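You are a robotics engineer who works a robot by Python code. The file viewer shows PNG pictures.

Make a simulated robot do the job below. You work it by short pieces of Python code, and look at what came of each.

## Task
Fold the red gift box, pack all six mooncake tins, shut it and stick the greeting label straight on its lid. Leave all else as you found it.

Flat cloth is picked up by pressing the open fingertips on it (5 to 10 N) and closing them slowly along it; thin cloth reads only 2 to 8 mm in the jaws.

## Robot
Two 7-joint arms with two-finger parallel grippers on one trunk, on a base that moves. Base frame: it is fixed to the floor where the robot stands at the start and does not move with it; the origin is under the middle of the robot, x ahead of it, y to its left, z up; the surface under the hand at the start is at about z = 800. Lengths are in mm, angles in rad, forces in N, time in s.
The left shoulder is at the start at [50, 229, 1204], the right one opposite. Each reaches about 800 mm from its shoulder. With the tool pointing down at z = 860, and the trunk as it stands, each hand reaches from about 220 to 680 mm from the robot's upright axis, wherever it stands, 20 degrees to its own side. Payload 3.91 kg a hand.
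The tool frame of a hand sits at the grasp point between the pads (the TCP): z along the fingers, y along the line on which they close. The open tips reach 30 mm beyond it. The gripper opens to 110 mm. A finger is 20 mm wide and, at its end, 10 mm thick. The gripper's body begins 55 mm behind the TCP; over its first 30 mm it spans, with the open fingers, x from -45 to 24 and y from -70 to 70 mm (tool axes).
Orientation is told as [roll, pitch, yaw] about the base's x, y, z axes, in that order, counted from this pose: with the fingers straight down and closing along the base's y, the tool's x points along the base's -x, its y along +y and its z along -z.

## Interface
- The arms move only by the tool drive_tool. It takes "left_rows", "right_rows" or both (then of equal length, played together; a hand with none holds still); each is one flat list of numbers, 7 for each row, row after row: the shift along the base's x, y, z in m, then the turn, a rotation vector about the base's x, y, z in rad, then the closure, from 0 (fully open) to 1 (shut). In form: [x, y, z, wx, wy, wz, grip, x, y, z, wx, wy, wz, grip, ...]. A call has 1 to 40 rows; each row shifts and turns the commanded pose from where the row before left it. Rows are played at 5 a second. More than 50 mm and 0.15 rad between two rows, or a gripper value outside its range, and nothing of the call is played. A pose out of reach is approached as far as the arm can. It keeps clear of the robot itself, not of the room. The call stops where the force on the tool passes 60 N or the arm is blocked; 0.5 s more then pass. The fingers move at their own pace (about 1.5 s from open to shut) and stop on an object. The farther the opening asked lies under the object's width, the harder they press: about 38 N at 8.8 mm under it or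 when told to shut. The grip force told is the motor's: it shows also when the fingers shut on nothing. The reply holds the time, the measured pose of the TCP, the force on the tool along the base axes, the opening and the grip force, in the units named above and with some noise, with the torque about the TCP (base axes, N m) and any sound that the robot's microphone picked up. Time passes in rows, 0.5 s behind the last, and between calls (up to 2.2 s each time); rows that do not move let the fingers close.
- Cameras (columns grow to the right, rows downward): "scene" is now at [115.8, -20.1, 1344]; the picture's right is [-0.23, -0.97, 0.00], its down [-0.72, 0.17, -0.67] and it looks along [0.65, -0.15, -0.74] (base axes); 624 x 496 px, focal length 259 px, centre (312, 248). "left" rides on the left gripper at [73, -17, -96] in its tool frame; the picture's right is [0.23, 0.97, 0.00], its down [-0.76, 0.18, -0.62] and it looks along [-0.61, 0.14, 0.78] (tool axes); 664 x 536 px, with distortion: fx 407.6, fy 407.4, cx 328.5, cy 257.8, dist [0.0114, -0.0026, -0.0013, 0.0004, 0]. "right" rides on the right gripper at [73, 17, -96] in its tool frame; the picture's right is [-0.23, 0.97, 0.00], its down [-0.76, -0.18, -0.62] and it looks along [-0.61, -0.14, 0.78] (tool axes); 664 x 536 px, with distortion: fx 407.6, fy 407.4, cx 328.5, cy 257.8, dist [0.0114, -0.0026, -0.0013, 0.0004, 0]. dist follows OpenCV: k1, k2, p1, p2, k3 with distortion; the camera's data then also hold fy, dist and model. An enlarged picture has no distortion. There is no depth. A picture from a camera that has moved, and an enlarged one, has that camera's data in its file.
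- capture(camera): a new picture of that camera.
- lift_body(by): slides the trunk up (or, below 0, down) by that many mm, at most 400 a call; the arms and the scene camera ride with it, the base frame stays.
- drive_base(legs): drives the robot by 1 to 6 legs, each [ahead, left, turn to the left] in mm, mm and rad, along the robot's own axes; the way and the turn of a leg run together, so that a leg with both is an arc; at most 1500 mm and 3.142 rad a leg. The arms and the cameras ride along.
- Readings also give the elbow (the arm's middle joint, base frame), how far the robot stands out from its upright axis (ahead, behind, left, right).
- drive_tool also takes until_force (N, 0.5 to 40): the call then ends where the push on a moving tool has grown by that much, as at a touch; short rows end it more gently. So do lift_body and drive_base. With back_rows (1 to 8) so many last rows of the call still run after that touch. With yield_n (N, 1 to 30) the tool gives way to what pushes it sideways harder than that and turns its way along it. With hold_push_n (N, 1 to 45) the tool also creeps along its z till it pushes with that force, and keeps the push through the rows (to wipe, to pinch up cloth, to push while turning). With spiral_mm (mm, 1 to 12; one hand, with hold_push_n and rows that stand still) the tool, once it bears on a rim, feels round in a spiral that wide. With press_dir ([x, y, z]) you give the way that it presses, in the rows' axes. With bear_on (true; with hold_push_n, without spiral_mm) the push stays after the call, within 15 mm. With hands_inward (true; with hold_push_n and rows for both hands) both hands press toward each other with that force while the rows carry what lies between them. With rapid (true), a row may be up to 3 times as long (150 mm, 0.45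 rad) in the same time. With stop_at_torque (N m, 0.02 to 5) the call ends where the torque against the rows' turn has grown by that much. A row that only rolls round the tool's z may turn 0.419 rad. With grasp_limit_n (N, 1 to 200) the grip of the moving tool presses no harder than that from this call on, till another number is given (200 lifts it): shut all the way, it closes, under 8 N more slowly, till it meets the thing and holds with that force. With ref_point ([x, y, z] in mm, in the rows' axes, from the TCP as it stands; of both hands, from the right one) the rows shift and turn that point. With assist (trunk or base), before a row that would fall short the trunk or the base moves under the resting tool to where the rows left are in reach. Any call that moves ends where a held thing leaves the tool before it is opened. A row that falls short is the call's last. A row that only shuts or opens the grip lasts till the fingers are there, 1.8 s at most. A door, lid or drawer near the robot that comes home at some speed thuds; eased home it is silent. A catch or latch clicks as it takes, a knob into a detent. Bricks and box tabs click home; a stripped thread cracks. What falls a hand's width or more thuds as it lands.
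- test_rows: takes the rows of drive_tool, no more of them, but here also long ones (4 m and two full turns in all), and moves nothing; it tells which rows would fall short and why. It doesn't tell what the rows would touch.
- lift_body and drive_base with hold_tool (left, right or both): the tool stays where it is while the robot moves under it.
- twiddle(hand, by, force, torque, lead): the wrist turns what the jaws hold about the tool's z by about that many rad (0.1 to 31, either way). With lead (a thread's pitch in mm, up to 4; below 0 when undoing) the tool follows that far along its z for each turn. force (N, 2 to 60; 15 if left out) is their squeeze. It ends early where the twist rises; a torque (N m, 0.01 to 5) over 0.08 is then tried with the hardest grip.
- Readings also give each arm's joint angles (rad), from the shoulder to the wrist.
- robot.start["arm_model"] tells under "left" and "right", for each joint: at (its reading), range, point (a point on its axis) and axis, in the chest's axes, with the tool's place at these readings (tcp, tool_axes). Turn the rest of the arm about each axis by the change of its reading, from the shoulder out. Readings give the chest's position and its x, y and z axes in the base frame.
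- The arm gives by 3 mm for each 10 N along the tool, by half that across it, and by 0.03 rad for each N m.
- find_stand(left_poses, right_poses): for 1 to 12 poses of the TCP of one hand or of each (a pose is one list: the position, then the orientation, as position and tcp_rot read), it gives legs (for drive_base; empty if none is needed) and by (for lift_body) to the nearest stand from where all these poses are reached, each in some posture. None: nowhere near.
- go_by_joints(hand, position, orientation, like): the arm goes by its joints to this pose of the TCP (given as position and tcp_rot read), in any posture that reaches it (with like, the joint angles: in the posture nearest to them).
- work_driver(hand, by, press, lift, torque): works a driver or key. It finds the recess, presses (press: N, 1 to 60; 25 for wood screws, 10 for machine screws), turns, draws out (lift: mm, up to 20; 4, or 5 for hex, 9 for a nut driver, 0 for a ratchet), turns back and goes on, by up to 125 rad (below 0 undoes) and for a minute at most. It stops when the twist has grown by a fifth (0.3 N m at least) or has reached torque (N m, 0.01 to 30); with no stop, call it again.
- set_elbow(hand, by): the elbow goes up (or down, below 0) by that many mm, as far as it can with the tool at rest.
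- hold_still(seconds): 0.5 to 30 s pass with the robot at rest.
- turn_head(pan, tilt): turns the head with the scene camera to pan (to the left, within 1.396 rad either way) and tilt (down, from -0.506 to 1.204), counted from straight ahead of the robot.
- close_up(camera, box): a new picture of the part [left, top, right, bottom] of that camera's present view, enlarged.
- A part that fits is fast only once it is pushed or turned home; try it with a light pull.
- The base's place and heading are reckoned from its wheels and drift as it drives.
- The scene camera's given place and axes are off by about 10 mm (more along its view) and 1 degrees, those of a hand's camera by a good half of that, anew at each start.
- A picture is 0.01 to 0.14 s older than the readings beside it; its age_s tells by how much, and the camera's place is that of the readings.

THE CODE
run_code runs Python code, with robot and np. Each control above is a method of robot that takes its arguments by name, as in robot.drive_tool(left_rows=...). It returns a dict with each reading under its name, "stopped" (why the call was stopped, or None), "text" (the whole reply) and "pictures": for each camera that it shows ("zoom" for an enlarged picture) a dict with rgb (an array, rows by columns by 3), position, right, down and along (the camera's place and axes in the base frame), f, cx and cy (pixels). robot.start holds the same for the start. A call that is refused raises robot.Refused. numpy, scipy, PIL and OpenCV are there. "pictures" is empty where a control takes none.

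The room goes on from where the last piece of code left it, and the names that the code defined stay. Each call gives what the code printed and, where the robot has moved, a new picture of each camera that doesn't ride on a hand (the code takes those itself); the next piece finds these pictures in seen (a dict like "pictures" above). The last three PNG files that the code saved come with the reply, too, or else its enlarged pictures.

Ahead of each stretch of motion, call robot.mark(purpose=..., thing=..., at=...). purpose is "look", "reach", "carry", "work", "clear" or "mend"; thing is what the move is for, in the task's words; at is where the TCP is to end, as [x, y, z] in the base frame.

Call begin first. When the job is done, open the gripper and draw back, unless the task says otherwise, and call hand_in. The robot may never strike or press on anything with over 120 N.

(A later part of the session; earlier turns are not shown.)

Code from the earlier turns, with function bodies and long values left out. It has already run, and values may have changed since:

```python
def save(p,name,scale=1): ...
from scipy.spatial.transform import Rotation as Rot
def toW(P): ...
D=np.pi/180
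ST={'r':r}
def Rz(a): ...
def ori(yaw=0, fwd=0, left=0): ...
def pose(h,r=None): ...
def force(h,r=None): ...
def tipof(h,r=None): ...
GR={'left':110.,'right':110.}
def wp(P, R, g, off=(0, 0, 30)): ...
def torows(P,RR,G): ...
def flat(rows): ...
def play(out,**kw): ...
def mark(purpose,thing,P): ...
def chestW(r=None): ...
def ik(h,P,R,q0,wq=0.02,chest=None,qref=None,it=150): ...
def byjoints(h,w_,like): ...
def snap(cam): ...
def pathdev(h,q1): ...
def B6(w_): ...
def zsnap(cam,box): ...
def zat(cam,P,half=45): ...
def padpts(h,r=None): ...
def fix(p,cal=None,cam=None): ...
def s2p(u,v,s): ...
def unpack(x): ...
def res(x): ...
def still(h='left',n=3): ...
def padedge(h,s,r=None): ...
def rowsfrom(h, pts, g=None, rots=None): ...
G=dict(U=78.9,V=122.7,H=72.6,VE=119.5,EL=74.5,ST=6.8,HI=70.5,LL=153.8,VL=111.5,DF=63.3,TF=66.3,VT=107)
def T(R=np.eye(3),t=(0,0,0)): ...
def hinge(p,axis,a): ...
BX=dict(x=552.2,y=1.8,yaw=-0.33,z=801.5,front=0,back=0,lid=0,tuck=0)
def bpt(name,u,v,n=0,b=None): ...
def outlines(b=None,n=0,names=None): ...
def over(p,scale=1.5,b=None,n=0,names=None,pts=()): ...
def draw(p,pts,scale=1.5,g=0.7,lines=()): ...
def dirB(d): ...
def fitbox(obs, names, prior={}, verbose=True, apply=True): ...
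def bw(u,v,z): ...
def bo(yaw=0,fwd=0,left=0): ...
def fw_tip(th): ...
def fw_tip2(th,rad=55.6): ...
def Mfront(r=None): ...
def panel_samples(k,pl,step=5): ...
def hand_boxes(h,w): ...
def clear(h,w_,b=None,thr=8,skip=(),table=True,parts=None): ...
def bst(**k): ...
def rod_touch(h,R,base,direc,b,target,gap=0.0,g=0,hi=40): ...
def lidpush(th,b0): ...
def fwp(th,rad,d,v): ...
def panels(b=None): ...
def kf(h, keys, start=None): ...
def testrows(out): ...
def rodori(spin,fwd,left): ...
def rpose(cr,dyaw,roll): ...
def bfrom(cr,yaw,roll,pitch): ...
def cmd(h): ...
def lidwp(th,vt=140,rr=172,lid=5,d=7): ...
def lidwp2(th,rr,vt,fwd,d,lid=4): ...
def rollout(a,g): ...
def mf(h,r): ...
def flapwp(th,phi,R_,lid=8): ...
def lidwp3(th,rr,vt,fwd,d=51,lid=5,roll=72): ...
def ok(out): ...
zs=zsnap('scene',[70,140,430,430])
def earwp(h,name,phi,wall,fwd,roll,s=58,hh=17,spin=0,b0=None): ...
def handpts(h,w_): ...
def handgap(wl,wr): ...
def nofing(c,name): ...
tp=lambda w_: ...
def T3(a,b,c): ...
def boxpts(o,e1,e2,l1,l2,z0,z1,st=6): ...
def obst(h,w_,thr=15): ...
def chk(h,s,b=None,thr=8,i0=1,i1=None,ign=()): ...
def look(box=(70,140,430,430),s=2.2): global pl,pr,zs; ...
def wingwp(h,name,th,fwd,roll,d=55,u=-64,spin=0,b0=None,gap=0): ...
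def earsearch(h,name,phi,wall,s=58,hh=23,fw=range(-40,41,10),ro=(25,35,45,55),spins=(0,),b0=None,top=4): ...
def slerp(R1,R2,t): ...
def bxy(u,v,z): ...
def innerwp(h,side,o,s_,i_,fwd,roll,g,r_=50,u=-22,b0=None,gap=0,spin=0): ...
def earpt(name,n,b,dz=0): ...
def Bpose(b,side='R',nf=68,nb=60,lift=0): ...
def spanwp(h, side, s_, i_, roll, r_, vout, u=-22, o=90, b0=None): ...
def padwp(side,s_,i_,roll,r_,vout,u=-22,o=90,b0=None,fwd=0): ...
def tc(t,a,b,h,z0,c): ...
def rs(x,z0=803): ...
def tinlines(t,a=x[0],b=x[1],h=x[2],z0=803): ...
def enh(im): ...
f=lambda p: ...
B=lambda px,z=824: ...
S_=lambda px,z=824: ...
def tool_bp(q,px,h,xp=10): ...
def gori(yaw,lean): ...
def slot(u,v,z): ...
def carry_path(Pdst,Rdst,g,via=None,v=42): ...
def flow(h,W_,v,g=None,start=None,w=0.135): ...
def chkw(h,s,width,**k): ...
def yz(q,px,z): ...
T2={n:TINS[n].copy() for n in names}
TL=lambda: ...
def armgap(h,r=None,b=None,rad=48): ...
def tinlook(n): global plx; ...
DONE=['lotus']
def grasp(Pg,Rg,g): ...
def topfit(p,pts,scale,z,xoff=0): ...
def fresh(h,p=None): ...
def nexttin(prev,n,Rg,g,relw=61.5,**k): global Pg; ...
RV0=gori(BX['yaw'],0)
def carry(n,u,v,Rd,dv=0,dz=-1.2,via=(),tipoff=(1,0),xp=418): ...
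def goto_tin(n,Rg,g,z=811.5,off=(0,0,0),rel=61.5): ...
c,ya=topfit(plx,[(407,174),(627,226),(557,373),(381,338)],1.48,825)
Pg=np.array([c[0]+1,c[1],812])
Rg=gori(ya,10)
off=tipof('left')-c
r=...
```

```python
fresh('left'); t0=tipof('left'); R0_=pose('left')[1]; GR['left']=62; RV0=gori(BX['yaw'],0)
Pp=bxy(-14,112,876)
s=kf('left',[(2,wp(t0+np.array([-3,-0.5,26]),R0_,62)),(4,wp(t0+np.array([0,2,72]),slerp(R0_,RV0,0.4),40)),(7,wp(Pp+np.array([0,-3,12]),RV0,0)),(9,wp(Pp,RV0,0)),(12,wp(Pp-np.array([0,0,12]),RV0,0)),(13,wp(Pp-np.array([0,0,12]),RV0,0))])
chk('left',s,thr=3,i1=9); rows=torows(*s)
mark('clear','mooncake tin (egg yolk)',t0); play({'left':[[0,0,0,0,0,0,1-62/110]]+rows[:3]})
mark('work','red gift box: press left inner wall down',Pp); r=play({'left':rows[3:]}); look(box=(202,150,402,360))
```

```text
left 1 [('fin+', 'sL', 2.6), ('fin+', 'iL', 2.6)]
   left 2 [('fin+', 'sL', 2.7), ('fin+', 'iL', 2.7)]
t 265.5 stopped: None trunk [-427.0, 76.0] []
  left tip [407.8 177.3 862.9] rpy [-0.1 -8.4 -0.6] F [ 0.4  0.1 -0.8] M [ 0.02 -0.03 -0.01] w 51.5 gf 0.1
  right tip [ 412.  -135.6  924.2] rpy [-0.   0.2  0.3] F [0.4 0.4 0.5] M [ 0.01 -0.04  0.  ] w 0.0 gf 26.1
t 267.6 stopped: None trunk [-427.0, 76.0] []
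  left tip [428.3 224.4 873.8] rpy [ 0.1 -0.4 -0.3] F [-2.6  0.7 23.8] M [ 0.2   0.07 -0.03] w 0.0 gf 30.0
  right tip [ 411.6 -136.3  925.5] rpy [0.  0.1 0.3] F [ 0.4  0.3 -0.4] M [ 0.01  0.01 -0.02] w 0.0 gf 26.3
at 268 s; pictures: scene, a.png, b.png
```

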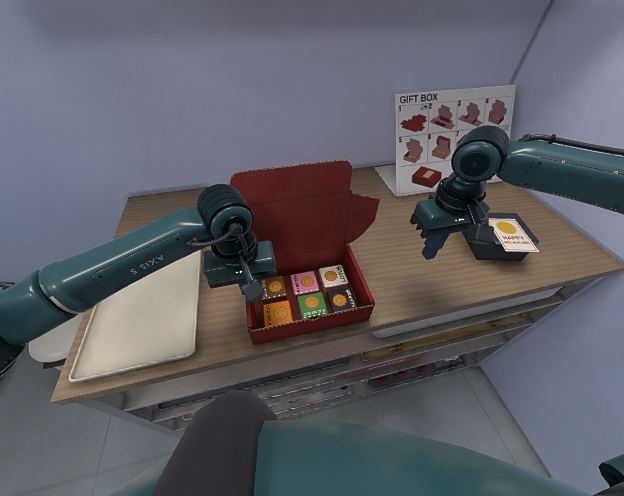

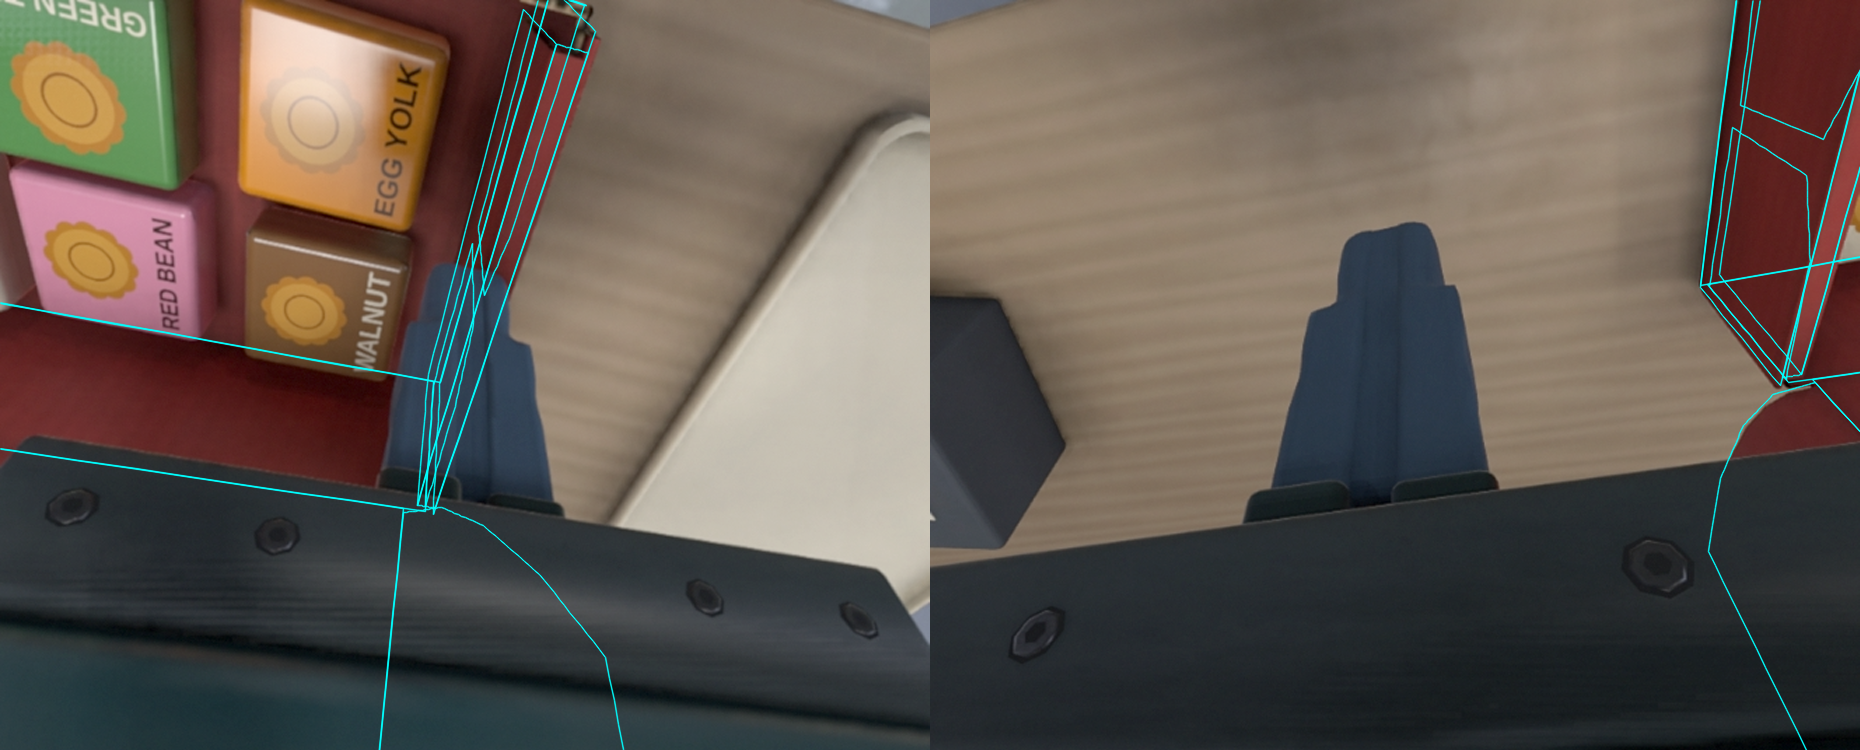

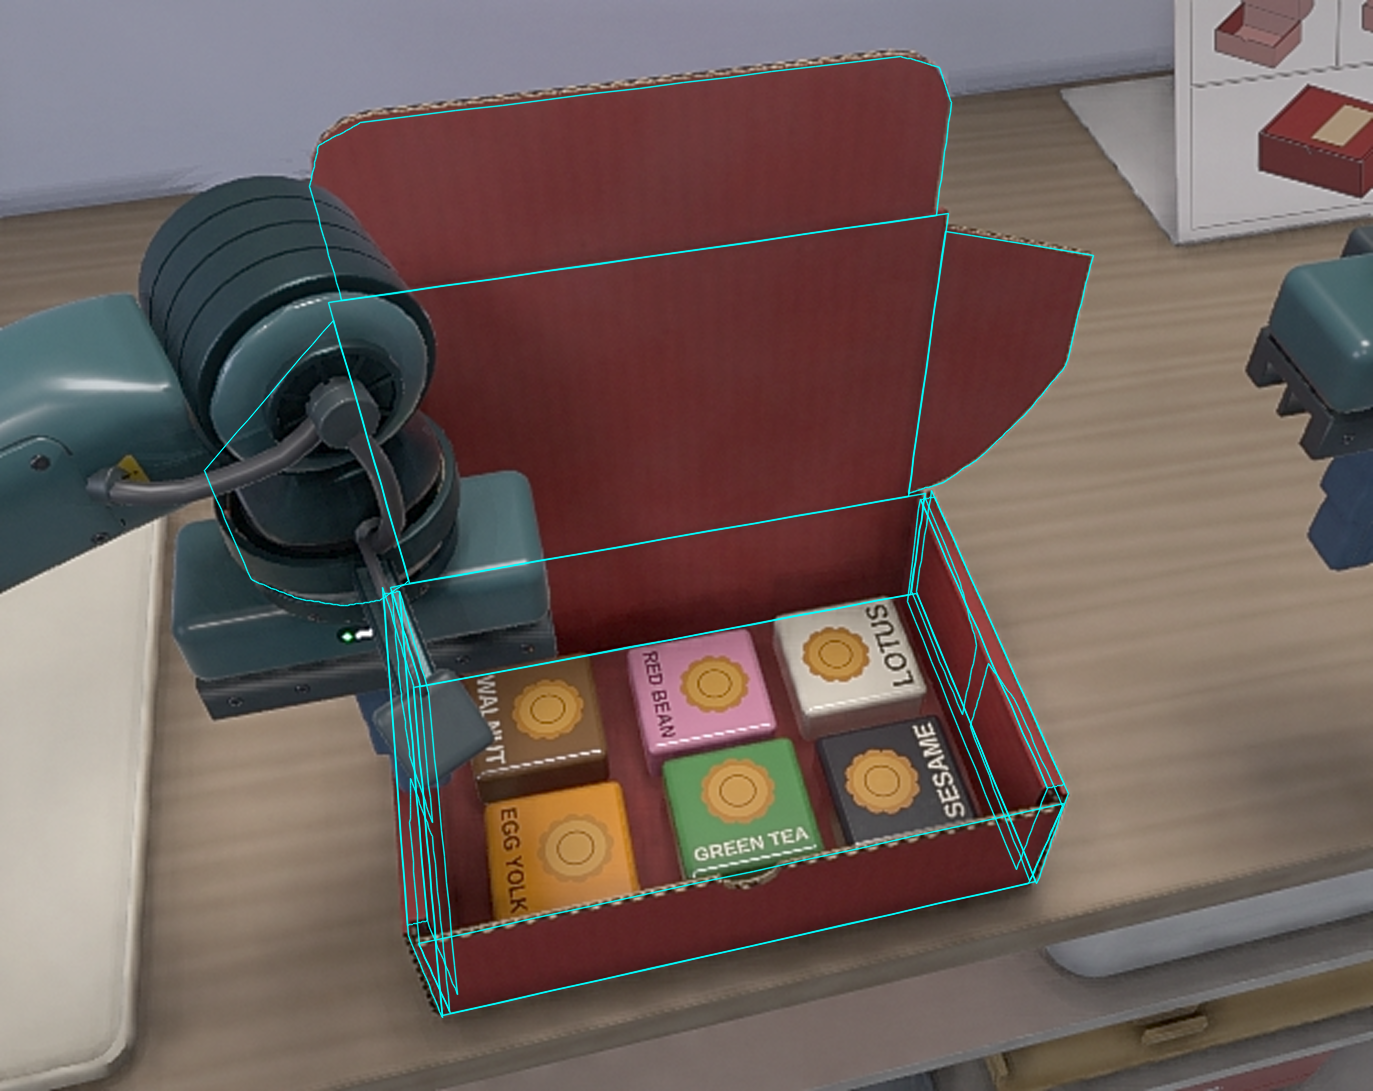

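```python
obs=[(zs,2.2,'lid',78.9+72.6+153.8,-111.5,0,947,210),(zs,2.2,'dR',78.9+72.6+124,-174.8,0,1092,253),(zs,2.2,'back',78.9+72.6,-119.5,0,925,491),(zs,2.2,'oR',-80,-(122.7+73),-1,1068,793),(zs,2.2,'oL',-80,122.7+73,-1,404,936),(zs,2.2,'oL',-80,122.7,-1,438,1012),(zs,2.2,'oR',-80,-122.7,-1,1037,882)]
fitbox(obs,['x','y','yaw','lid'])
A0=78.9+72.6; E0=A0+153.8
def tuckwp(tau,g,r_=24,v=70,diag=30,b0=None,back=0):
    b=dict(b0 or BX); b['tuck']=tau; M=panels(b)['tuck'][0]; ex,ey,ez=M[:3,0],M[:3,1],M[:3,2]
    z=-ex*np.cos(diag*D)-ey*np.sin(diag*D); y=ez; x=np.cross(y,z); R_=np.array([x,y,z]).T
    return wp((M@np.array([E0+r_,v,0,1]))[:3]-z*back,R_,g),b
def flapwp(h,phi,fwd,roll,spin,g,a=100,d=47,b0=None,gap=0):
    n='dL' if h=='left' else 'dR'; sv=1 if h=='left' else -1; b=dict(b0 or BX); b[n]=phi
    R_=Rz(b['yaw'])@rodori(spin,fwd,-sv*roll); M=panels(b)[n][0]
    base=(M@np.array([A0+a,sv*(111.5+d),0,1]))[:3]-R_[:,1]*(g/2+5)
    sk=[k for k in panels(b) if k!=n]
    dist=lambda s_: min(x[2] for x in clear(h,wp(base-M[:3,2]*s_,R_,g),b,thr=500,skip=sk,table=False,parts=('tip','fin')) if x[0][-1]=='+')
    lo,hi=-5,40
    for _ in range(9):
        m=(lo+hi)/2
        if dist(m)<=gap: lo=m
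        else: hi=m
    return wp(base-M[:3,2]*(lo+hi)/2,R_,g),b
def toB_(P,b=None): b=b or BX; return np.round(Rz(b['yaw']).T@(P-np.array([b['x'],b['y'],0])),1)
print(np.round(ori(90,0,-30),2)); print(np.round(tuckwp(0,0)[0][1],2))
for tau in(0,30,60,95):
    w_,b_=tuckwp(tau,2.4); print(tau,np.round(tp(w_)),clear('left',w_,b_,thr=20))
for h,sg in(('right',1),('left',-1)):
  for phi,fwd,roll,sp,g in[(0,-30,35,90,0),(25,-26,38,90,0),(50,-20,42,90+sg*4,14),(75,-15,45,90+sg*9,32),(97,-12,45,90+sg*12,43)]:
    if h=='left' and phi<40: continue
    w_,b_=flapwp(h,phi,fwd,roll,sp,g,b0=bst(tuck=48)); t=tp(w_)
    print(h,phi,toB_(t+w_[1][:,1]*(g/2+5)),toB_(t-w_[1][:,1]*(g/2+5)),clear(h,w_,b_,thr=10))
```

```text
{'x': 441.76, 'y': 112.58, 'yaw': -0.5, 'lid': 0.52} resid mm [-0.1  0.2 -0.  -0.1 -0.1  0.4  0.4 -0.5 -0.3 -1.4 -0.   1.1  0.1  0.2]
[[-0.   -1.    0.  ]
 [-0.87  0.   -0.5 ]
 [ 0.5  -0.   -0.87]]
[[-0.01 -1.   -0.  ]
 [-0.87  0.01 -0.5 ]
 [ 0.5  -0.   -0.87]]
0 [ 522.  182. 1052.] [('tip+', 'lid', 18.0), ('tip-', 'lid', 18.0), ('tip+', 'tuck', 0.2), ('fin+', 'tuck', 0.2), ('tip-', 'tuck', 0.2), ('fin-', 'tuck', 0.2)]
30 [ 510.  182. 1049.] [('tip+', 'lid', 18.0), ('tip-', 'lid', 18.0), ('tip+', 'tuck', 0.2), ('fin+', 'tuck', 0.2), ('tip-', 'tuck', 0.2), ('fin-', 'tuck', 0.2)]
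60 [ 501.  182. 1040.] [('tip+', 'lid', 18.0), ('tip-', 'lid', 18.0), ('tip+', 'tuck', 0.2), ('fin+', 'tuck', 0.2), ('tip-', 'tuck', 0.2), ('fin-', 'tuck', 0.2)]
95 [ 498.  182. 1026.] [('tip+', 'lid', 17.0), ('tip-', 'lid', 18.0), ('tip+', 'tuck', 0.2), ('fin+', 'tuck', 0.2), ('tip-', 'tuck', 0.2), ('fin-', 'tuck', 0.2)]
right 0 [  84.9 -158.5  974.1] [  93.6 -155.6  970. ] [('tip+', 'dR', 0.1), ('fin+', 'dR', 7.4), ('tip-', 'dR', 8.8)]
right 25 [  66.5 -157.3  974.1] [  75.4 -154.6  970.6] [('tip+', 'dR', 0.0), ('tip-', 'dR', 7.2)]
right 50 [  48.8 -148.   974.1] [  71.3 -141.3  969.1] [('tip+', 'dR', 0.1), ('tip-', 'dR', 9.0)]
right 75 [  36.2 -131.4  974.1] [  76.3 -119.2  971.1] [('tip-', 'lid', -0.5), ('tip+', 'dR', 0.1), ('tip-', 'dR', -1.1)]
right 97 [  31.9 -113.9  974.1] [ 82.6 -98.4 974.3] [('tip-', 'lid', -2.4), ('fin-', 'lid', 0.7), ('tip+', 'dR', 0.1), ('tip-', 'dR', 0.7), ('fin-', 'dR', 0.7)]
left 50 [ 48.6 147.8 974.1] [ 71.1 141.1 969.1] [('tip+', 'dL', 0.1), ('tip-', 'dL', 8.4)]
left 75 [ 36.2 131.4 974.1] [ 76.2 119.1 971.1] [('tip-', 'lid', -0.4), ('tip+', 'dL', 0.1), ('tip-', 'dL', -1.2)]
left 97 [ 31.7 115.1 974.1] [ 82.4  99.7 974.3] [('tip-', 'lid', -2.9), ('fin-', 'lid', 0.7), ('tip+', 'dL', 0.1), ('tip-', 'dL', 0.2), ('fin-', 'dL', 0.2)]
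at 268 s; pictures: none, as the robot has not moved
```

```python
import inspect
print(BX); print(G)
look((202,150,402,360))
```

```text
{'x': 441.76, 'y': 112.58, 'yaw': -0.5, 'z': 801.5, 'front': 86.44, 'back': 89.5, 'lid': 0.52, 'tuck': 0, 'efL': 90, 'ebL': 90, 'oL': 90, 'sL': 90, 'iL': 90, 'dL': 40.37, 'efR': 90, 'ebR': 90, 'oR': 90, 'sR': 90, 'iR': 90, 'dR': 0, 'roll': 0, 'pitch': 0}
{'U': 78.9, 'V': 122.7, 'H': 72.6, 'VE': 119.5, 'EL': 74.5, 'ST': 6.8, 'HI': 70.5, 'LL': 153.8, 'VL': 111.5, 'DF': 63.3, 'TF': 66.3, 'VT': 107}
at 268 s; pictures: a.png, b.png
```

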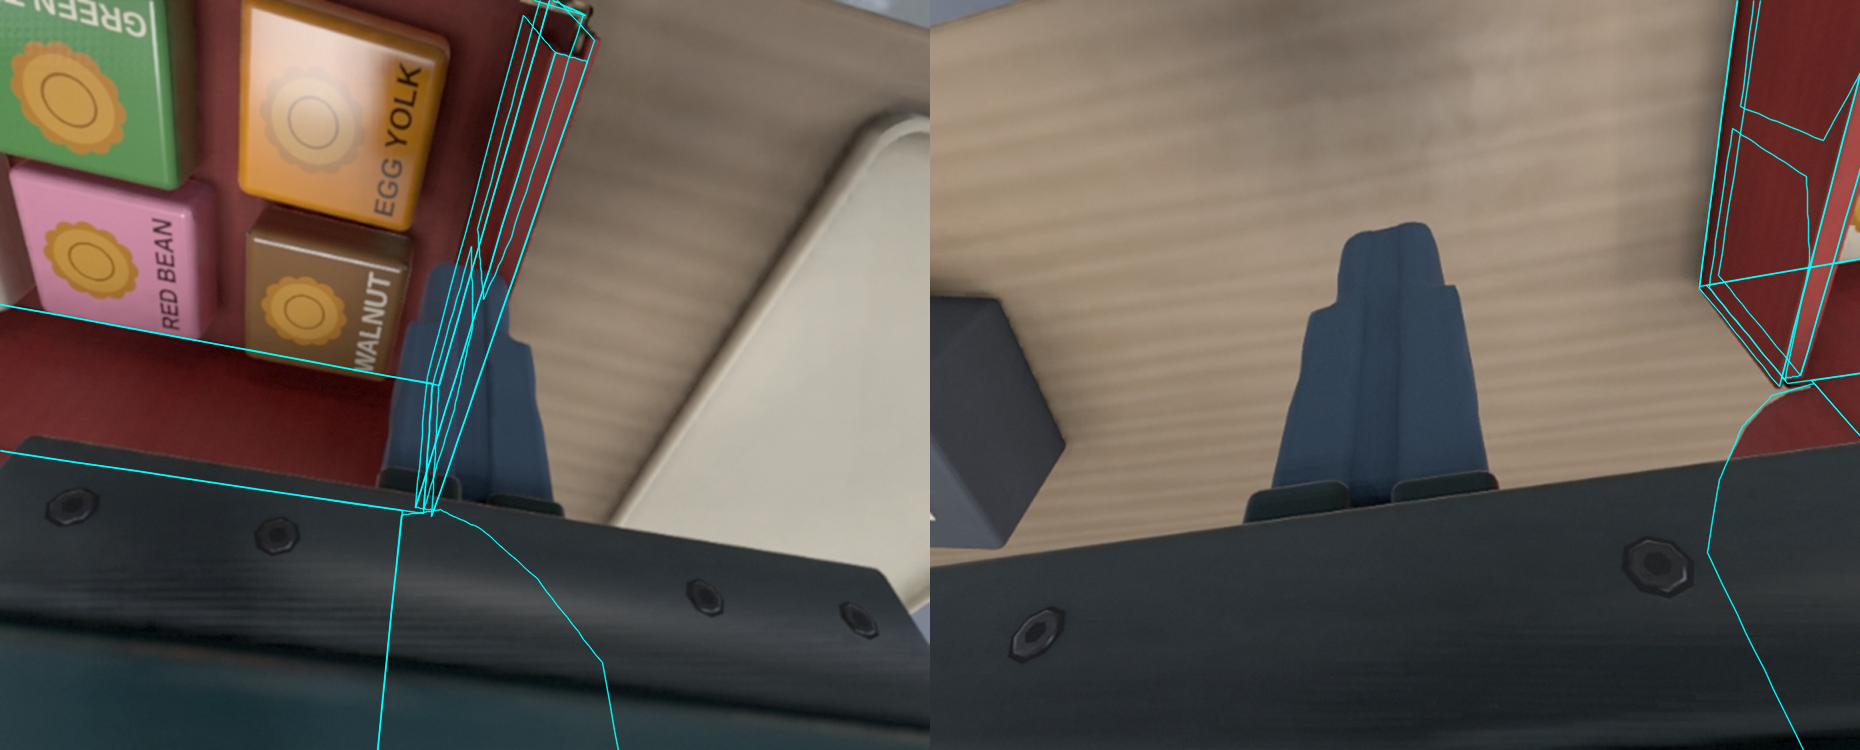

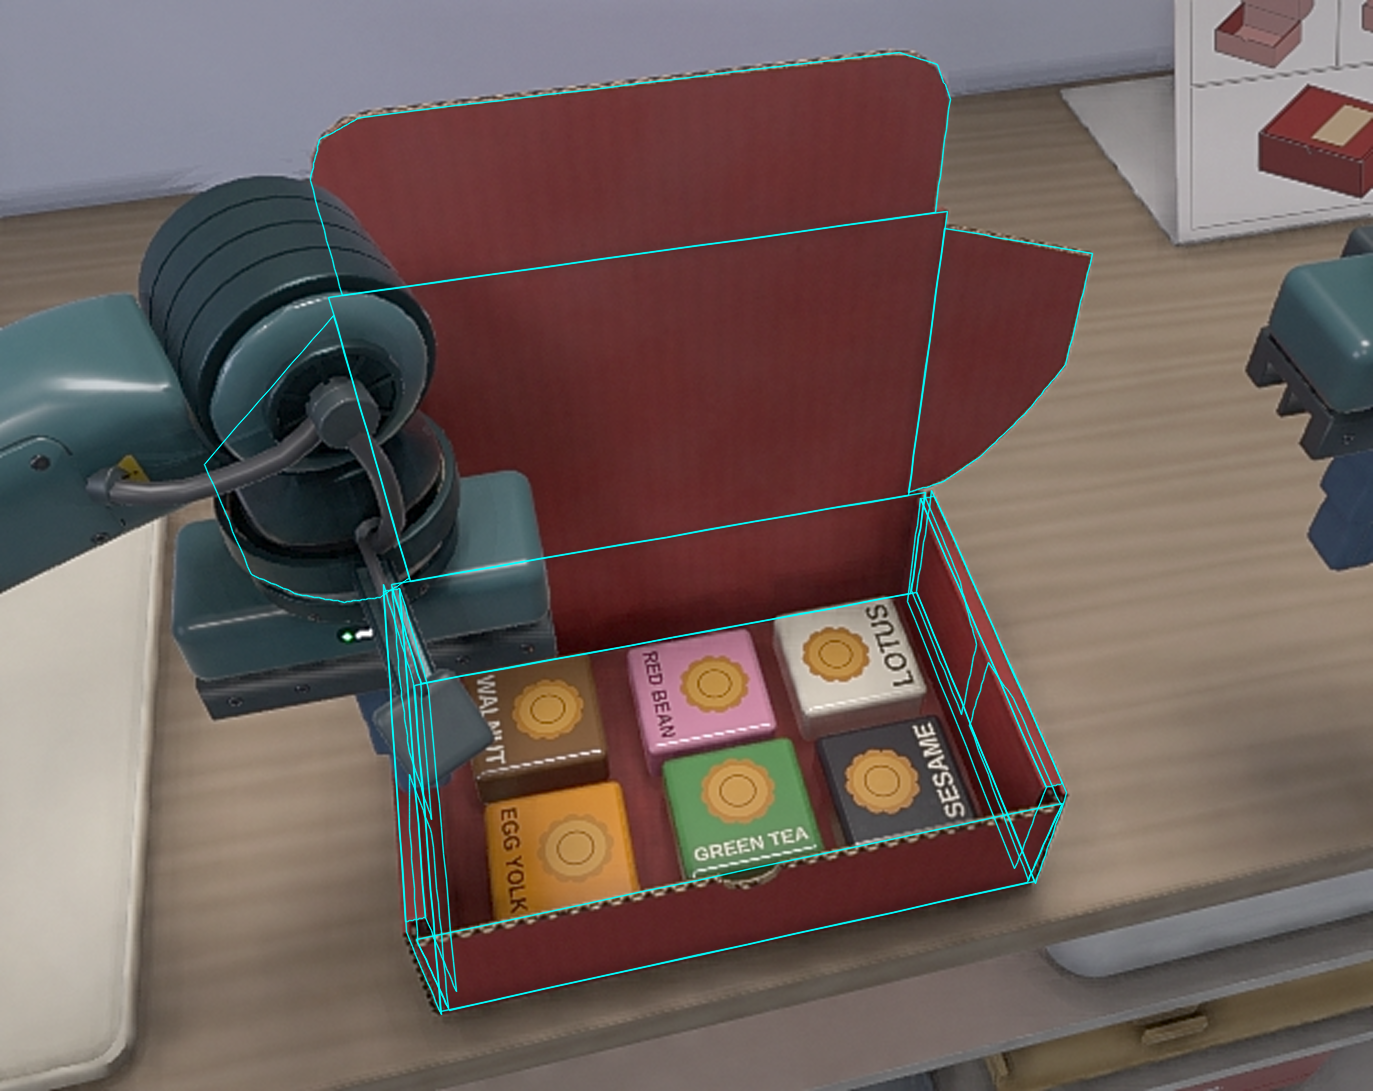

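```python
p=snap('scene'); save(over(p,2),'a.png')
z=zsnap('scene',[365,100,485,200]); 
from PIL import Image
Image.fromarray(z['rgb']).resize((z['rgb'].shape[1]*2,z['rgb'].shape[0]*2),Image.LANCZOS).save('b.png')
```

```text
at 268 s; pictures: a.png, b.png
```

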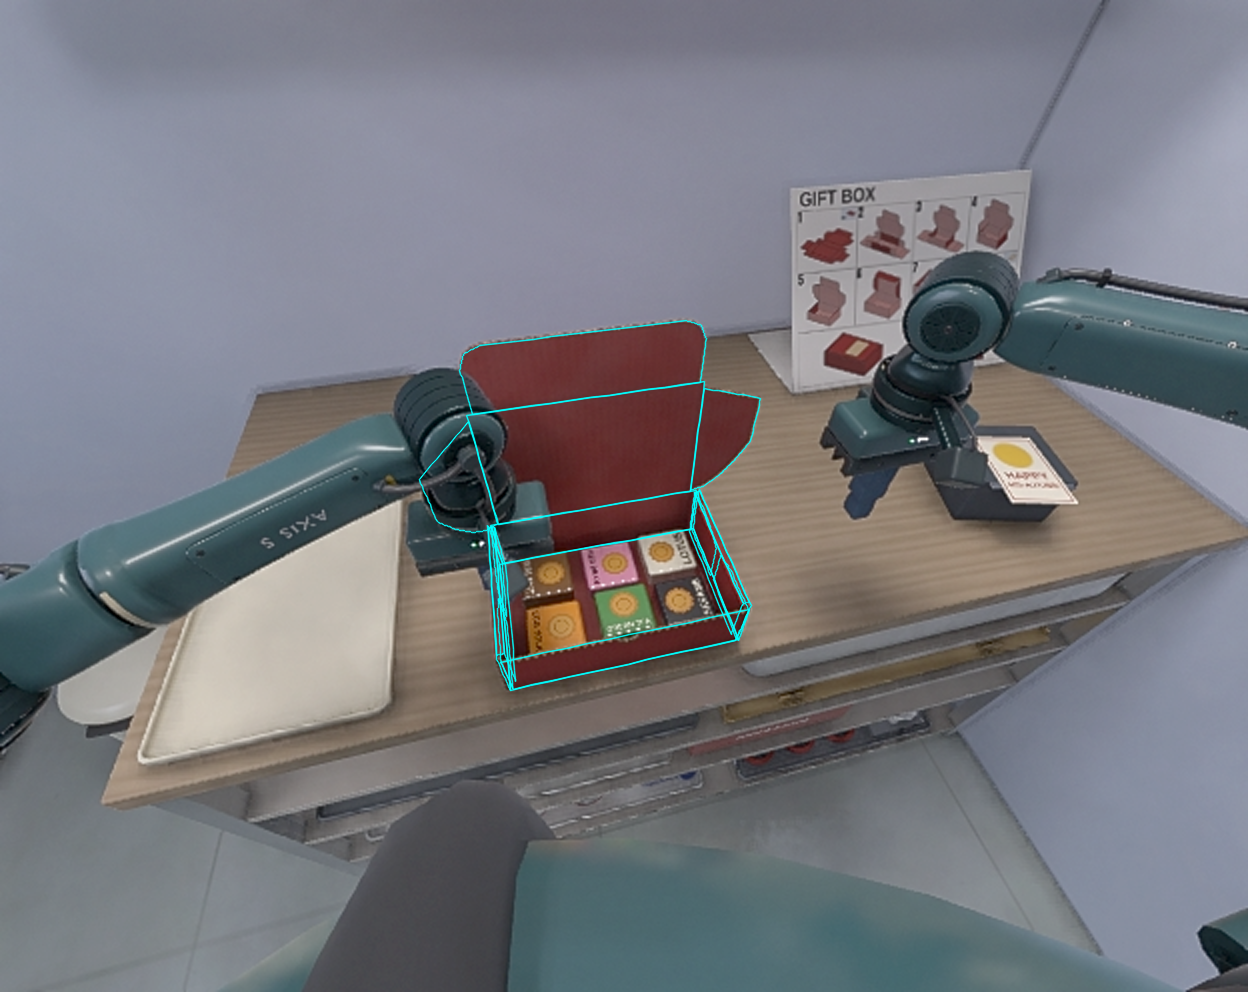

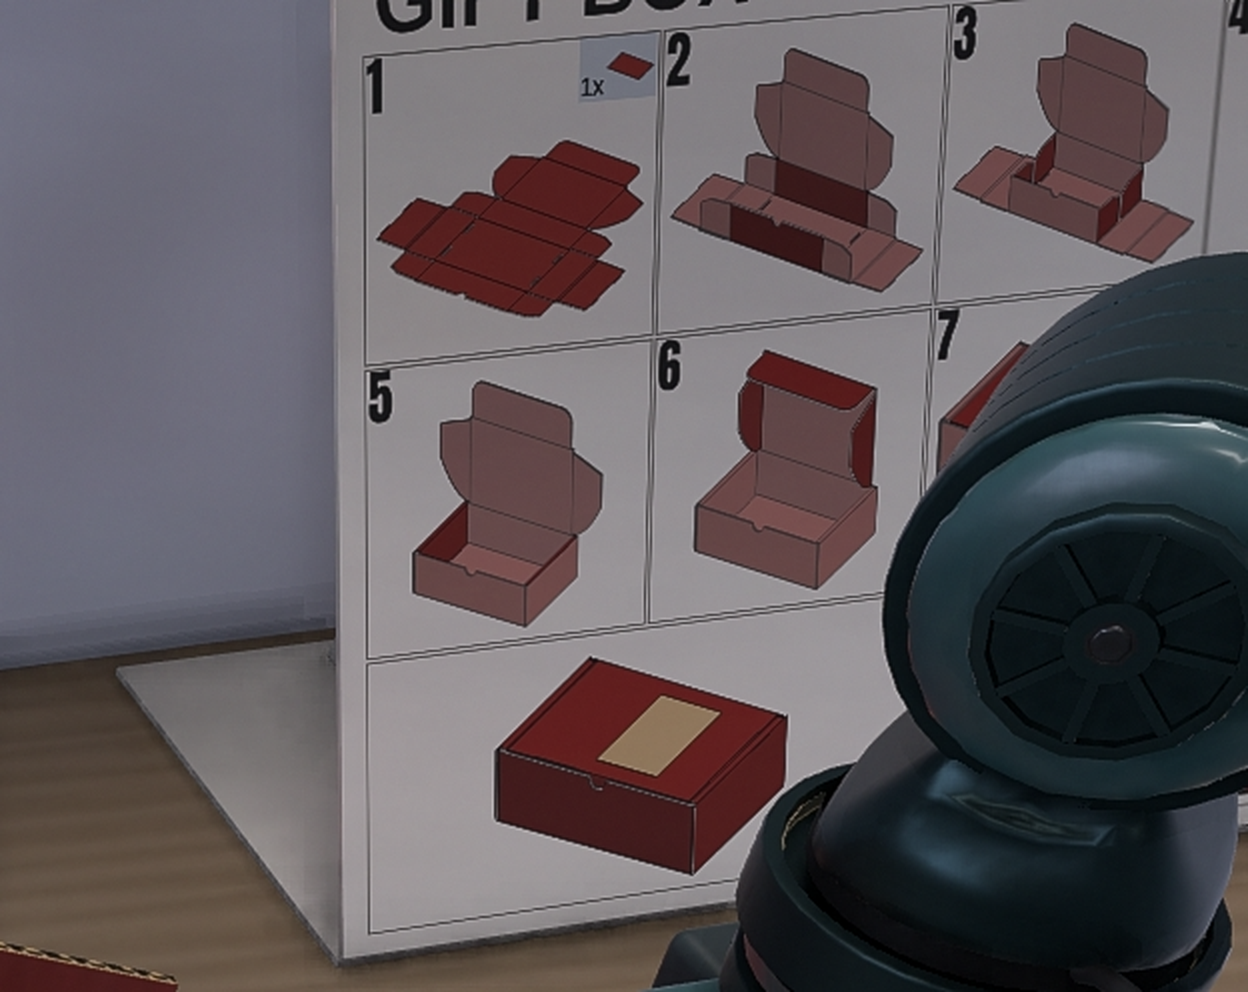

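```python
def desc(w): 
    P,R_,g=w; return 'tip %s z %s y %s g %.0f wrist %s'%(np.round(P+30*R_[:,2]),np.round(R_[:,2],2),np.round(R_[:,1],2),g,np.round(P-190*R_[:,2]))
for tau in (0,30,60,95):
    w_,b=tuckwp(tau,2.4); print('tuck',tau,desc(w_),clear('left',w_,b,thr=8,skip=('tuck',)))
b95=bst(tuck=95)
KR=[(0,-30,35,90,0),(25,-26,38,90,0),(50,-20,42,94,14),(75,-15,45,99,36),(97,-12,45,102,48)]
WR=[]
for k in KR:
    w_,b=flapwp('right',*k,b0=b95); WR.append(w_); print(k,desc(w_),clear('right',w_,b,thr=6), handgap(tuckwp(95,2.4)[0],w_))
s,rows=flow('right',WR,40); testrows({'right':rows})
print(ST['r']['right_joints'] if 'right_joints' in ST['r'] else [k for k in ST['r']])
```

```text
tuck 0 tip [ 522.  182. 1052.] z [-0.   -0.5  -0.87] y [-1.    0.01 -0.  ] g 2 wrist [ 523.  292. 1242.] []
tuck 30 tip [ 510.  182. 1049.] z [ 0.43 -0.5  -0.75] y [-0.87  0.01 -0.5 ] g 2 wrist [ 415.  293. 1214.] []
tuck 60 tip [ 501.  182. 1040.] z [ 0.75 -0.51 -0.43] y [-0.5   0.   -0.87] g 2 wrist [ 337.  294. 1135.] []
tuck 95 tip [ 498.  182. 1026.] z [ 0.86 -0.51  0.08] y [ 0.09 -0.   -1.  ] g 2 wrist [ 309.  294. 1009.] []
(0, -30, 35, 90, 0) tip [530. -45. 972.] z [-0.5   0.5  -0.71] y [-0.87 -0.28  0.41] g 0 wrist [ 639. -155. 1128.] [('tip+', 'dR', 0.1)] 216.0
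(25, -26, 38, 90, 0) tip [511. -44. 972.] z [-0.43  0.56 -0.71] y [-0.9  -0.26  0.35] g 0 wrist [ 607. -167. 1128.] [('tip+', 'dR', 0.0)] 212.0
(50, -20, 42, 94, 14) tip [501. -33. 972.] z [-0.34  0.63 -0.7 ] y [-0.94 -0.27  0.21] g 14 wrist [ 575. -172. 1125.] [('tip+', 'dR', 0.1)] 199.0
(75, -15, 45, 99, 36) tip [499. -13. 972.] z [-0.25  0.69 -0.68] y [-0.96 -0.28  0.07] g 36 wrist [ 554. -163. 1123.] [('tip-', 'lid', -0.5), ('tip+', 'dR', 0.1), ('tip-', 'dR', -1.3)] 178.0
(97, -12, 45, 102, 48) tip [500.   7. 974.] z [-0.2   0.69 -0.69] y [-0.96 -0.28 -0.  ] g 48 wrist [ 545. -146. 1126.] [('tip-', 'lid', 1.3), ('fin-', 'lid', 5.6), ('tip+', 'dR', 0.1), ('tip-', 'dR', 5.7), ('fin-', 'dR', 5.7)] 159.0
right 18 rows; max step 29.0 0.132
every row is in reach
['stopped', 'text', 'time_s', 'left_position', 'left_tcp_rot', 'left_wrist_force', 'left_moment', 'left_grip_width', 'left_gripper_force', 'left_joint angles', 'left_elbow', 'right_position', 'right_tcp_rot', 'right_wrist_force', 'right_moment', 'right_grip_width', 'right_gripper_force', 'right_joint angles', 'right_elbow', "left joints allow a turn about the tool's z of", 'trunk travel left (down, up)', 'robot x, y, heading', 'stands out', 'chest position', 'chest axes', 'head pan, tilt', 'pictures']
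at 268 s; pictures: scene
```

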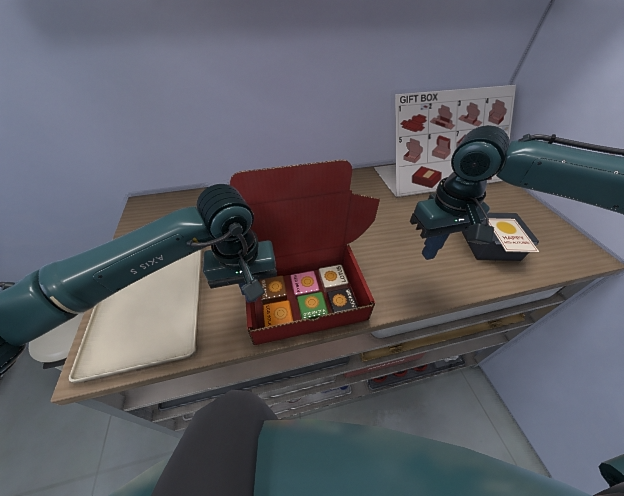

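```python
print(GR, pose('left')[0], cmd('left')[0], force('left'))
w0,_=tuckwp(0,26); Rt=w0[1]; P0=w0[0]+30*Rt[:,2]
Rl=pose('left')[1]
KL=[(3,wp((424,228,915),slerp(Rl,Rt,0.12),4)),(6,wp((430,245,985),slerp(Rl,Rt,0.38),12)),(9,wp((468,262,1055),slerp(Rl,Rt,0.64),22)),(12,wp((515,258,1088),slerp(Rl,Rt,0.9),30)),(14,wp((522,232,1082),Rt,30)),(17,wp(P0,Rt,26))]
sL=kf('left',KL,start=cmd('left')); rl=torows(*sL)
chk('left',sL,BX,thr=9,i0=2)
wr0,_=flapwp('right',0,-30,35,90,0,gap=9); Rr=pose('right')[1]; Pr=wr0[0]+30*wr0[1][:,2]
KRr=[(6,wp((465,-135,960),slerp(Rr,wr0[1],0.37),0)),(12,wp((535,-105,985),slerp(Rr,wr0[1],0.8),0)),(15,wp((546,-68,982),wr0[1],0)),(17,wr0)]
sR=kf('right',KRr); rr=torows(*sR); chk('right',sR,BX,thr=9)
print(Pr); testrows({'left':rl,'right':rr})
print([handgap((sL[0][i],sL[1][i],sL[2][i]),(sR[0][i],sR[1][i],sR[2][i])) for i in range(0,18,3)])
# continue: tuck rotation
keys=[(i+1,tuckwp(t,0)[0]) for i,t in enumerate(np.linspace(0,100,15)[1:])]
s2=kf('left',keys,start=(w0[0],w0[1])); testrows({'left':rl+torows(*s2)})
```

```text
{'left': 0.0, 'right': 0.0} [428.084 224.313 903.8  ] [429.237 224.06  896.66 ] [-2.563  0.722 23.8  ]
[538.594 -45.337 972.054]
left 17 rows; max step 29.9 0.142
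right 17 rows; max step 16.2 0.133
right hand would fall short: row 14, 15 (row 14: joint 6 at its end (1 is at the shoulder); short by 5.0 mm and 0.035 rad; another posture of the arm reaches the last pose; with assist the robot looks for a place from which the rows are in reach)
[220.0, 241.0, 285.0, 332.0, 352.0, 282.0]
left 31 rows; max step 29.9 0.142
left hand would fall short: row 26, 27, 28, 29, 30, 31 (row 26: joint 5 at its end (1 is at the shoulder); short by 3.0 mm and 0.052 rad; another posture of the arm reaches the last pose; with assist the robot looks for a place from which the rows are in reach)
at 268 s; pictures: scene
```

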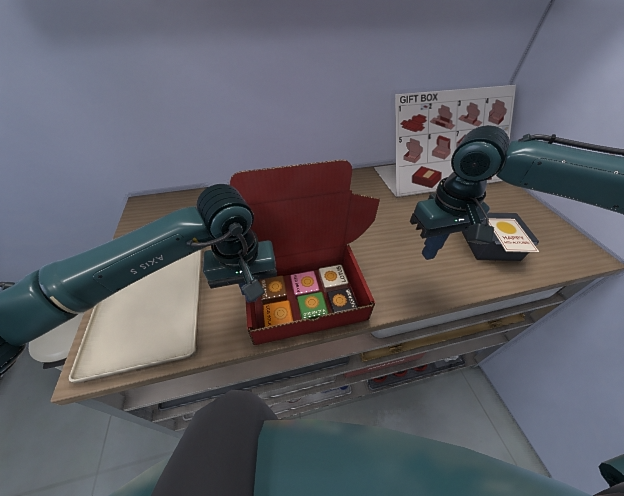

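```python
for h in('left','right'):
    print(h,np.round(ST['r'][h+'_joint angles'],2),toW(ST['r'][h+'_elbow']).round())
    m=robot.start['arm_model'][h]; 
    js=m['joints'] if 'joints' in m else m
    print(m)
print(ST['r']['trunk travel left (down, up)'])
```

```text
left [ 1.06  0.32 -1.3   1.67 -2.05  1.7  -1.9 ] [ 315.  503. 1063.]
{'at': [1.13132, 1.50465, -0.9608, 2.00015, -1.52472, 1.73835, -2.65081], 'range': [[-1.15192, 2.96706], [-0.40143, 2.56563], [-2.56563, 2.56563], [0.03491, 2.51327], [-2.86234, 2.86234], [-2.00713, 2.00713], [-3.00197, 3.00197]], 'point': [[50.0, 164.6, 0.0], [50.0, 229.0, 0.0], [55.6, 321.8, -2.6], [88.2, 537.2, -5.3], [181.0, 510.3, 11.6], [358.4, 415.6, 45.6], [358.4, 415.6, -9.4]], 'axis': [[0.0, -1.0, 0.0], [0.4255, 0.0, 0.905], [-0.0598, -0.9978, 0.0281], [0.1686, -0.0379, -0.985], [-0.8697, 0.4646, -0.1667], [0.4712, 0.882, -0.0001], [0.0001, 0.0001, 1.0]], 'slides': [False, False, False, False, False, False, False], 'tcp': [358.4, 415.5, -144.4], 'tool_axes': [[-1.0, -0.0001, 0.0001], [-0.0001, 1.0, -0.0001], [-0.0001, -0.0001, -1.0]]}
right [ 1.2   1.21 -1.34  1.93  1.41 -1.52  0.71] [ 176. -319. 1165.]
{'at': [-0.1885, 2.38901, 0.2529, 2.30174, 2.21622, -1.05959, 0.74665], 'range': [[-1.15192, 2.96706], [-0.40143, 2.56563], [-2.56563, 2.56563], [0.03491, 2.51327], [-2.86234, 2.86234], [-2.00713, 2.00713], [-3.00197, 3.00197]], 'point': [[50.0, -164.6, 0.0], [50.0, -229.0, 0.0], [62.7, -292.6, 66.7], [112.1, -437.2, 222.0], [188.7, -388.1, 185.6], [319.4, -267.3, 85.9], [319.5, -267.3, 30.9]], 'axis': [[0.0, -1.0, 0.0], [-0.9823, 0.0, 0.1874], [0.1368, -0.6835, 0.717], [-0.1218, 0.7067, 0.6969], [0.6407, 0.5923, -0.4886], [0.6789, -0.7343, 0.0001], [0.0006, 0.0004, -1.0]], 'slides': [False, False, False, False, False, False,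 False], 'tcp': [319.5, -267.2, -104.1], 'tool_axes': [[-1.0, 0.0005, -0.0006], [0.0005, 1.0, 0.0004], [0.0006, 0.0004, -1.0]]}
[-427.0, 76.0]
at 268 s; pictures: none, as the robot has not moved
```

```python
def tt(out):
    t=robot.test_rows(**{h+'_rows':flat(x[:40]) for h,x in out.items()})['text']; return t[:130]
def Lpath(diag,v,r_=24):
    w0,_=tuckwp(0,26,r_=r_,v=v,diag=diag); Rt=w0[1]; P0=w0[0]+30*Rt[:,2]
    KL=[(3,wp((424,228,915),slerp(Rl,Rt,0.12),4)),(6,wp((430,245,985),slerp(Rl,Rt,0.38),12)),(9,wp((468,262,1055),slerp(Rl,Rt,0.64),22)),(12,wp((515,258,1090),slerp(Rl,Rt,0.88),30)),(14,wp((522,232,1086),Rt,30)),(17,wp(P0,Rt,26))]
    sL=kf('left',KL,start=cmd('left'))
    keys=[(i+1,tuckwp(t,0,r_=r_,v=v,diag=diag)[0]) for i,t in enumerate(np.linspace(0,100,15)[1:])]
    s2=kf('left',keys,start=(w0[0],w0[1]))
    return sL,s2
for diag,v in((40,70),(45,60),(50,55),(55,45),(60,35)):
    sL,s2=Lpath(diag,v)
    w_,b=tuckwp(100,2.4,v=v,diag=diag)
    print(diag,v,tt({'left':torows(*sL)+torows(*s2)}),clear('left',w_,b,thr=12,skip=('tuck',)),desc(w_))
```

```text
40 70 every row is in reach [] tip [ 498.  182. 1024.] z [ 0.75 -0.65  0.13] y [ 0.17 -0.   -0.98] g 2 wrist [333. 325. 994.]
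45 60 every row is in reach [('sidebox', 'dL', 8.2)] tip [ 498.  172. 1024.] z [ 0.69 -0.71  0.12] y [ 0.17 -0.   -0.98] g 2 wrist [346. 329. 997.]
50 55 every row is in reach [('sidebox', 'dL', 3.8)] tip [ 498.  167. 1024.] z [ 0.63 -0.77  0.11] y [ 0.17 -0.   -0.98] g 2 wrist [360. 337. 999.]
55 45 every row is in reach [('sidebox', 'dL', 1.2)] tip [ 498.  157. 1024.] z [ 0.56 -0.82  0.1 ] y [ 0.17 -0.   -0.98] g 2 wrist [ 375.  338. 1002.]
60 35 every row is in reach [('body', 'dL', 11.4), ('sidebox', 'dL', -2.8)] tip [ 498.  147. 1024.] z [ 0.48 -0.87  0.09] y [ 0.17 -0.   -0.98] g 2 wrist [ 391.  339. 1005.]
at 268 s; pictures: scene
```

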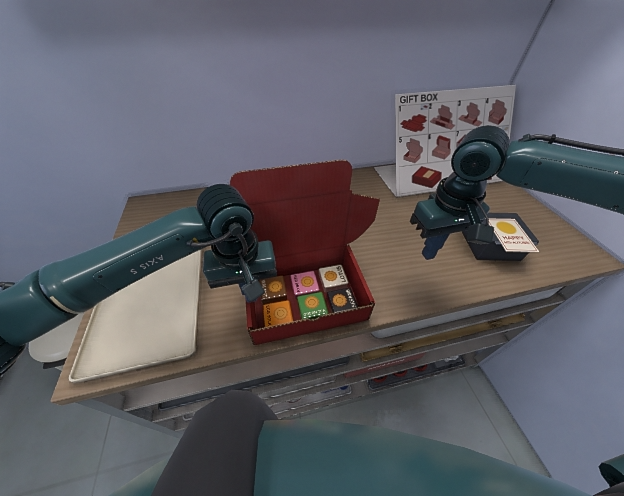

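```python
b100=bst(tuck=100)
KR=[(0,-18,42,90,0),(25,-18,43,91,0),(50,-16,44,95,14),(75,-14,45,99,38),(97,-12,45,102,48)]
WR=[]
for k in KR:
    w_,b=flapwp('right',*k,b0=b100); WR.append(w_); print(k,desc(w_),clear('right',w_,b,thr=6))
wr0,_=flapwp('right',*KR[0],gap=8); Rr=pose('right')[1]; print(desc(wr0))
KRr=[(6,wp((465,-130,955),slerp(Rr,wr0[1],0.37),0)),(12,wp((532,-100,980),slerp(Rr,wr0[1],0.8),0)),(15,wp((541,-65,978),wr0[1],0)),(17,wr0)]
sR=kf('right',KRr); rr=torows(*sR); chk('right',sR,BX,thr=7)
s3=kf('right',[(1,WR[0]),(3,WR[1]),(5,WR[2]),(8,WR[3]),(11,WR[4])],start=(wr0[0],wr0[1]))
def corot(w_,lam,frac=1.0,b0=None):
    b0=b0 or BX; H=bpt('lid',A0,0,0,b0); ax=-panels(b0)['lid'][0][:3,1]; d=(lam-b0['lid'])*D
    Q=Rot.from_rotvec(ax*d).as_matrix(); Q2=Rot.from_rotvec(ax*d*frac).as_matrix()
    P,R_,g=w_; tip=P+30*R_[:,2]
    return wp(H+Q@(tip-H),Q2@R_,g)
print(bpt('lid',A0+100,0,0,bst(lid=50)),desc(corot(WR[4],50)))
s4=kf('right',[(i+1,corot(WR[4],l)) for i,l in enumerate(np.linspace(0.5,55,9)[1:])],start=(WR[4][0],WR[4][1]))
print(tt({'right':rr+torows(*s3)+torows(*s4)}))
for l in (30,45,55): print(l,clear('right',corot(WR[4],l),bst(lid=l,dR=97,dL=97,tuck=50),thr=12))
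```

```text
(0, -18, 42, 90, 0) tip [530. -46. 973.] z [-0.3   0.64 -0.71] y [-0.95 -0.2   0.23] g 0 wrist [ 597. -186. 1128.] [('tip+', 'dR', 0.0), ('fin+', 'dR', 2.0)]
(25, -18, 43, 91, 0) tip [512. -44. 973.] z [-0.3   0.65 -0.7 ] y [-0.95 -0.22  0.21] g 0 wrist [ 578. -188. 1126.] [('tip+', 'dR', 0.0)]
(50, -16, 44, 95, 14) tip [501. -33. 972.] z [-0.27  0.67 -0.69] y [-0.96 -0.25  0.14] g 14 wrist [ 560. -181. 1125.] [('tip+', 'dR', 0.1)]
(75, -14, 45, 99, 38) tip [500. -13. 973.] z [-0.24  0.69 -0.69] y [-0.96 -0.27  0.06] g 38 wrist [ 552. -164. 1124.] [('tip-', 'lid', -0.6), ('tip+', 'dR', 0.0), ('tip-', 'dR', -0.6)]
(97, -12, 45, 102, 48) tip [500.   7. 974.] z [-0.2   0.69 -0.69] y [-0.96 -0.28 -0.  ] g 48 wrist [ 545. -146. 1126.] [('tip-', 'lid', 1.3), ('fin-', 'lid', 5.6), ('tip+', 'dR', 0.1), ('tip-', 'dR', 5.7), ('fin-', 'dR', 5.7)]
tip [538. -46. 973.] z [-0.3   0.64 -0.71] y [-0.95 -0.2   0.23] g 0 wrist [ 605. -186. 1128.]
[445.253 112.55  939.042] tip [431.   7. 924.] z [ 0.4   0.69 -0.61] y [-0.62 -0.29 -0.73] g 48 wrist [ 344. -144. 1058.]
every row is in reach
30 [('tip-', 'lid', 1.3), ('fin-', 'lid', 5.6), ('tip+', 'dR', 0.1), ('tip-', 'dR', 5.7), ('fin-', 'dR', 5.7)]
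45 [('tip-', 'lid', 1.3), ('fin-', 'lid', 5.6), ('tip+', 'dR', 0.1), ('tip-', 'dR', 5.7), ('fin-', 'dR', 5.7)]
55 [('tip-', 'lid', 1.3), ('fin-', 'lid', 5.6), ('tip+', 'oR', 11.5), ('tip+', 'sR', 11.5), ('tip+', 'dR', 0.1), ('tip-', 'dR', 5.7), ('fin-', 'dR', 5.7)]
at 268 s; pictures: scene
```

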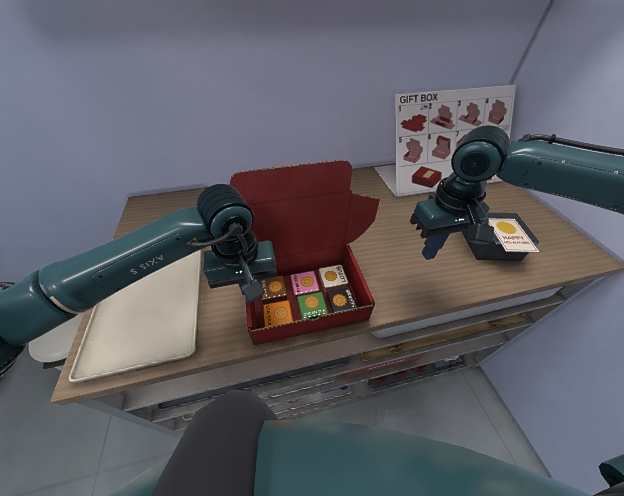

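```python
DG,VV=42,62
sL,s2=Lpath(DG,VV); rl=torows(*sL); chk('left',sL,BX,thr=9,i0=2)
out={'left':rl,'right':rr}
assert ok(out)
mark('reach','gift box lid tuck flap and dust flap',sL[0][-1])
r=play(out)
print(fresh('left'),fresh('right'))
look((202,130,402,360))
```

```text
t 271.5 stopped: None trunk [-427.0, 76.0] []
  left tip [ 520.1  174.8 1048. ] rpy [-0.1 42.2 89.7] F [-0.1 -0.1  0. ] M [-0.01 -0.01 -0.03] w 26.5 gf 0.1
  right tip [539.1 -46.8 971.6] rpy [ 17.9 -41.5  89.7] F [ 0.1 -0.6 -0.5] M [-0.03  0.01  0.01] w 0.0 gf 27.1
[-0.2 -0.1 -0.9] [-1.5  1.2 -0. ]
at 272 s; pictures: scene, a.png, b.png
```

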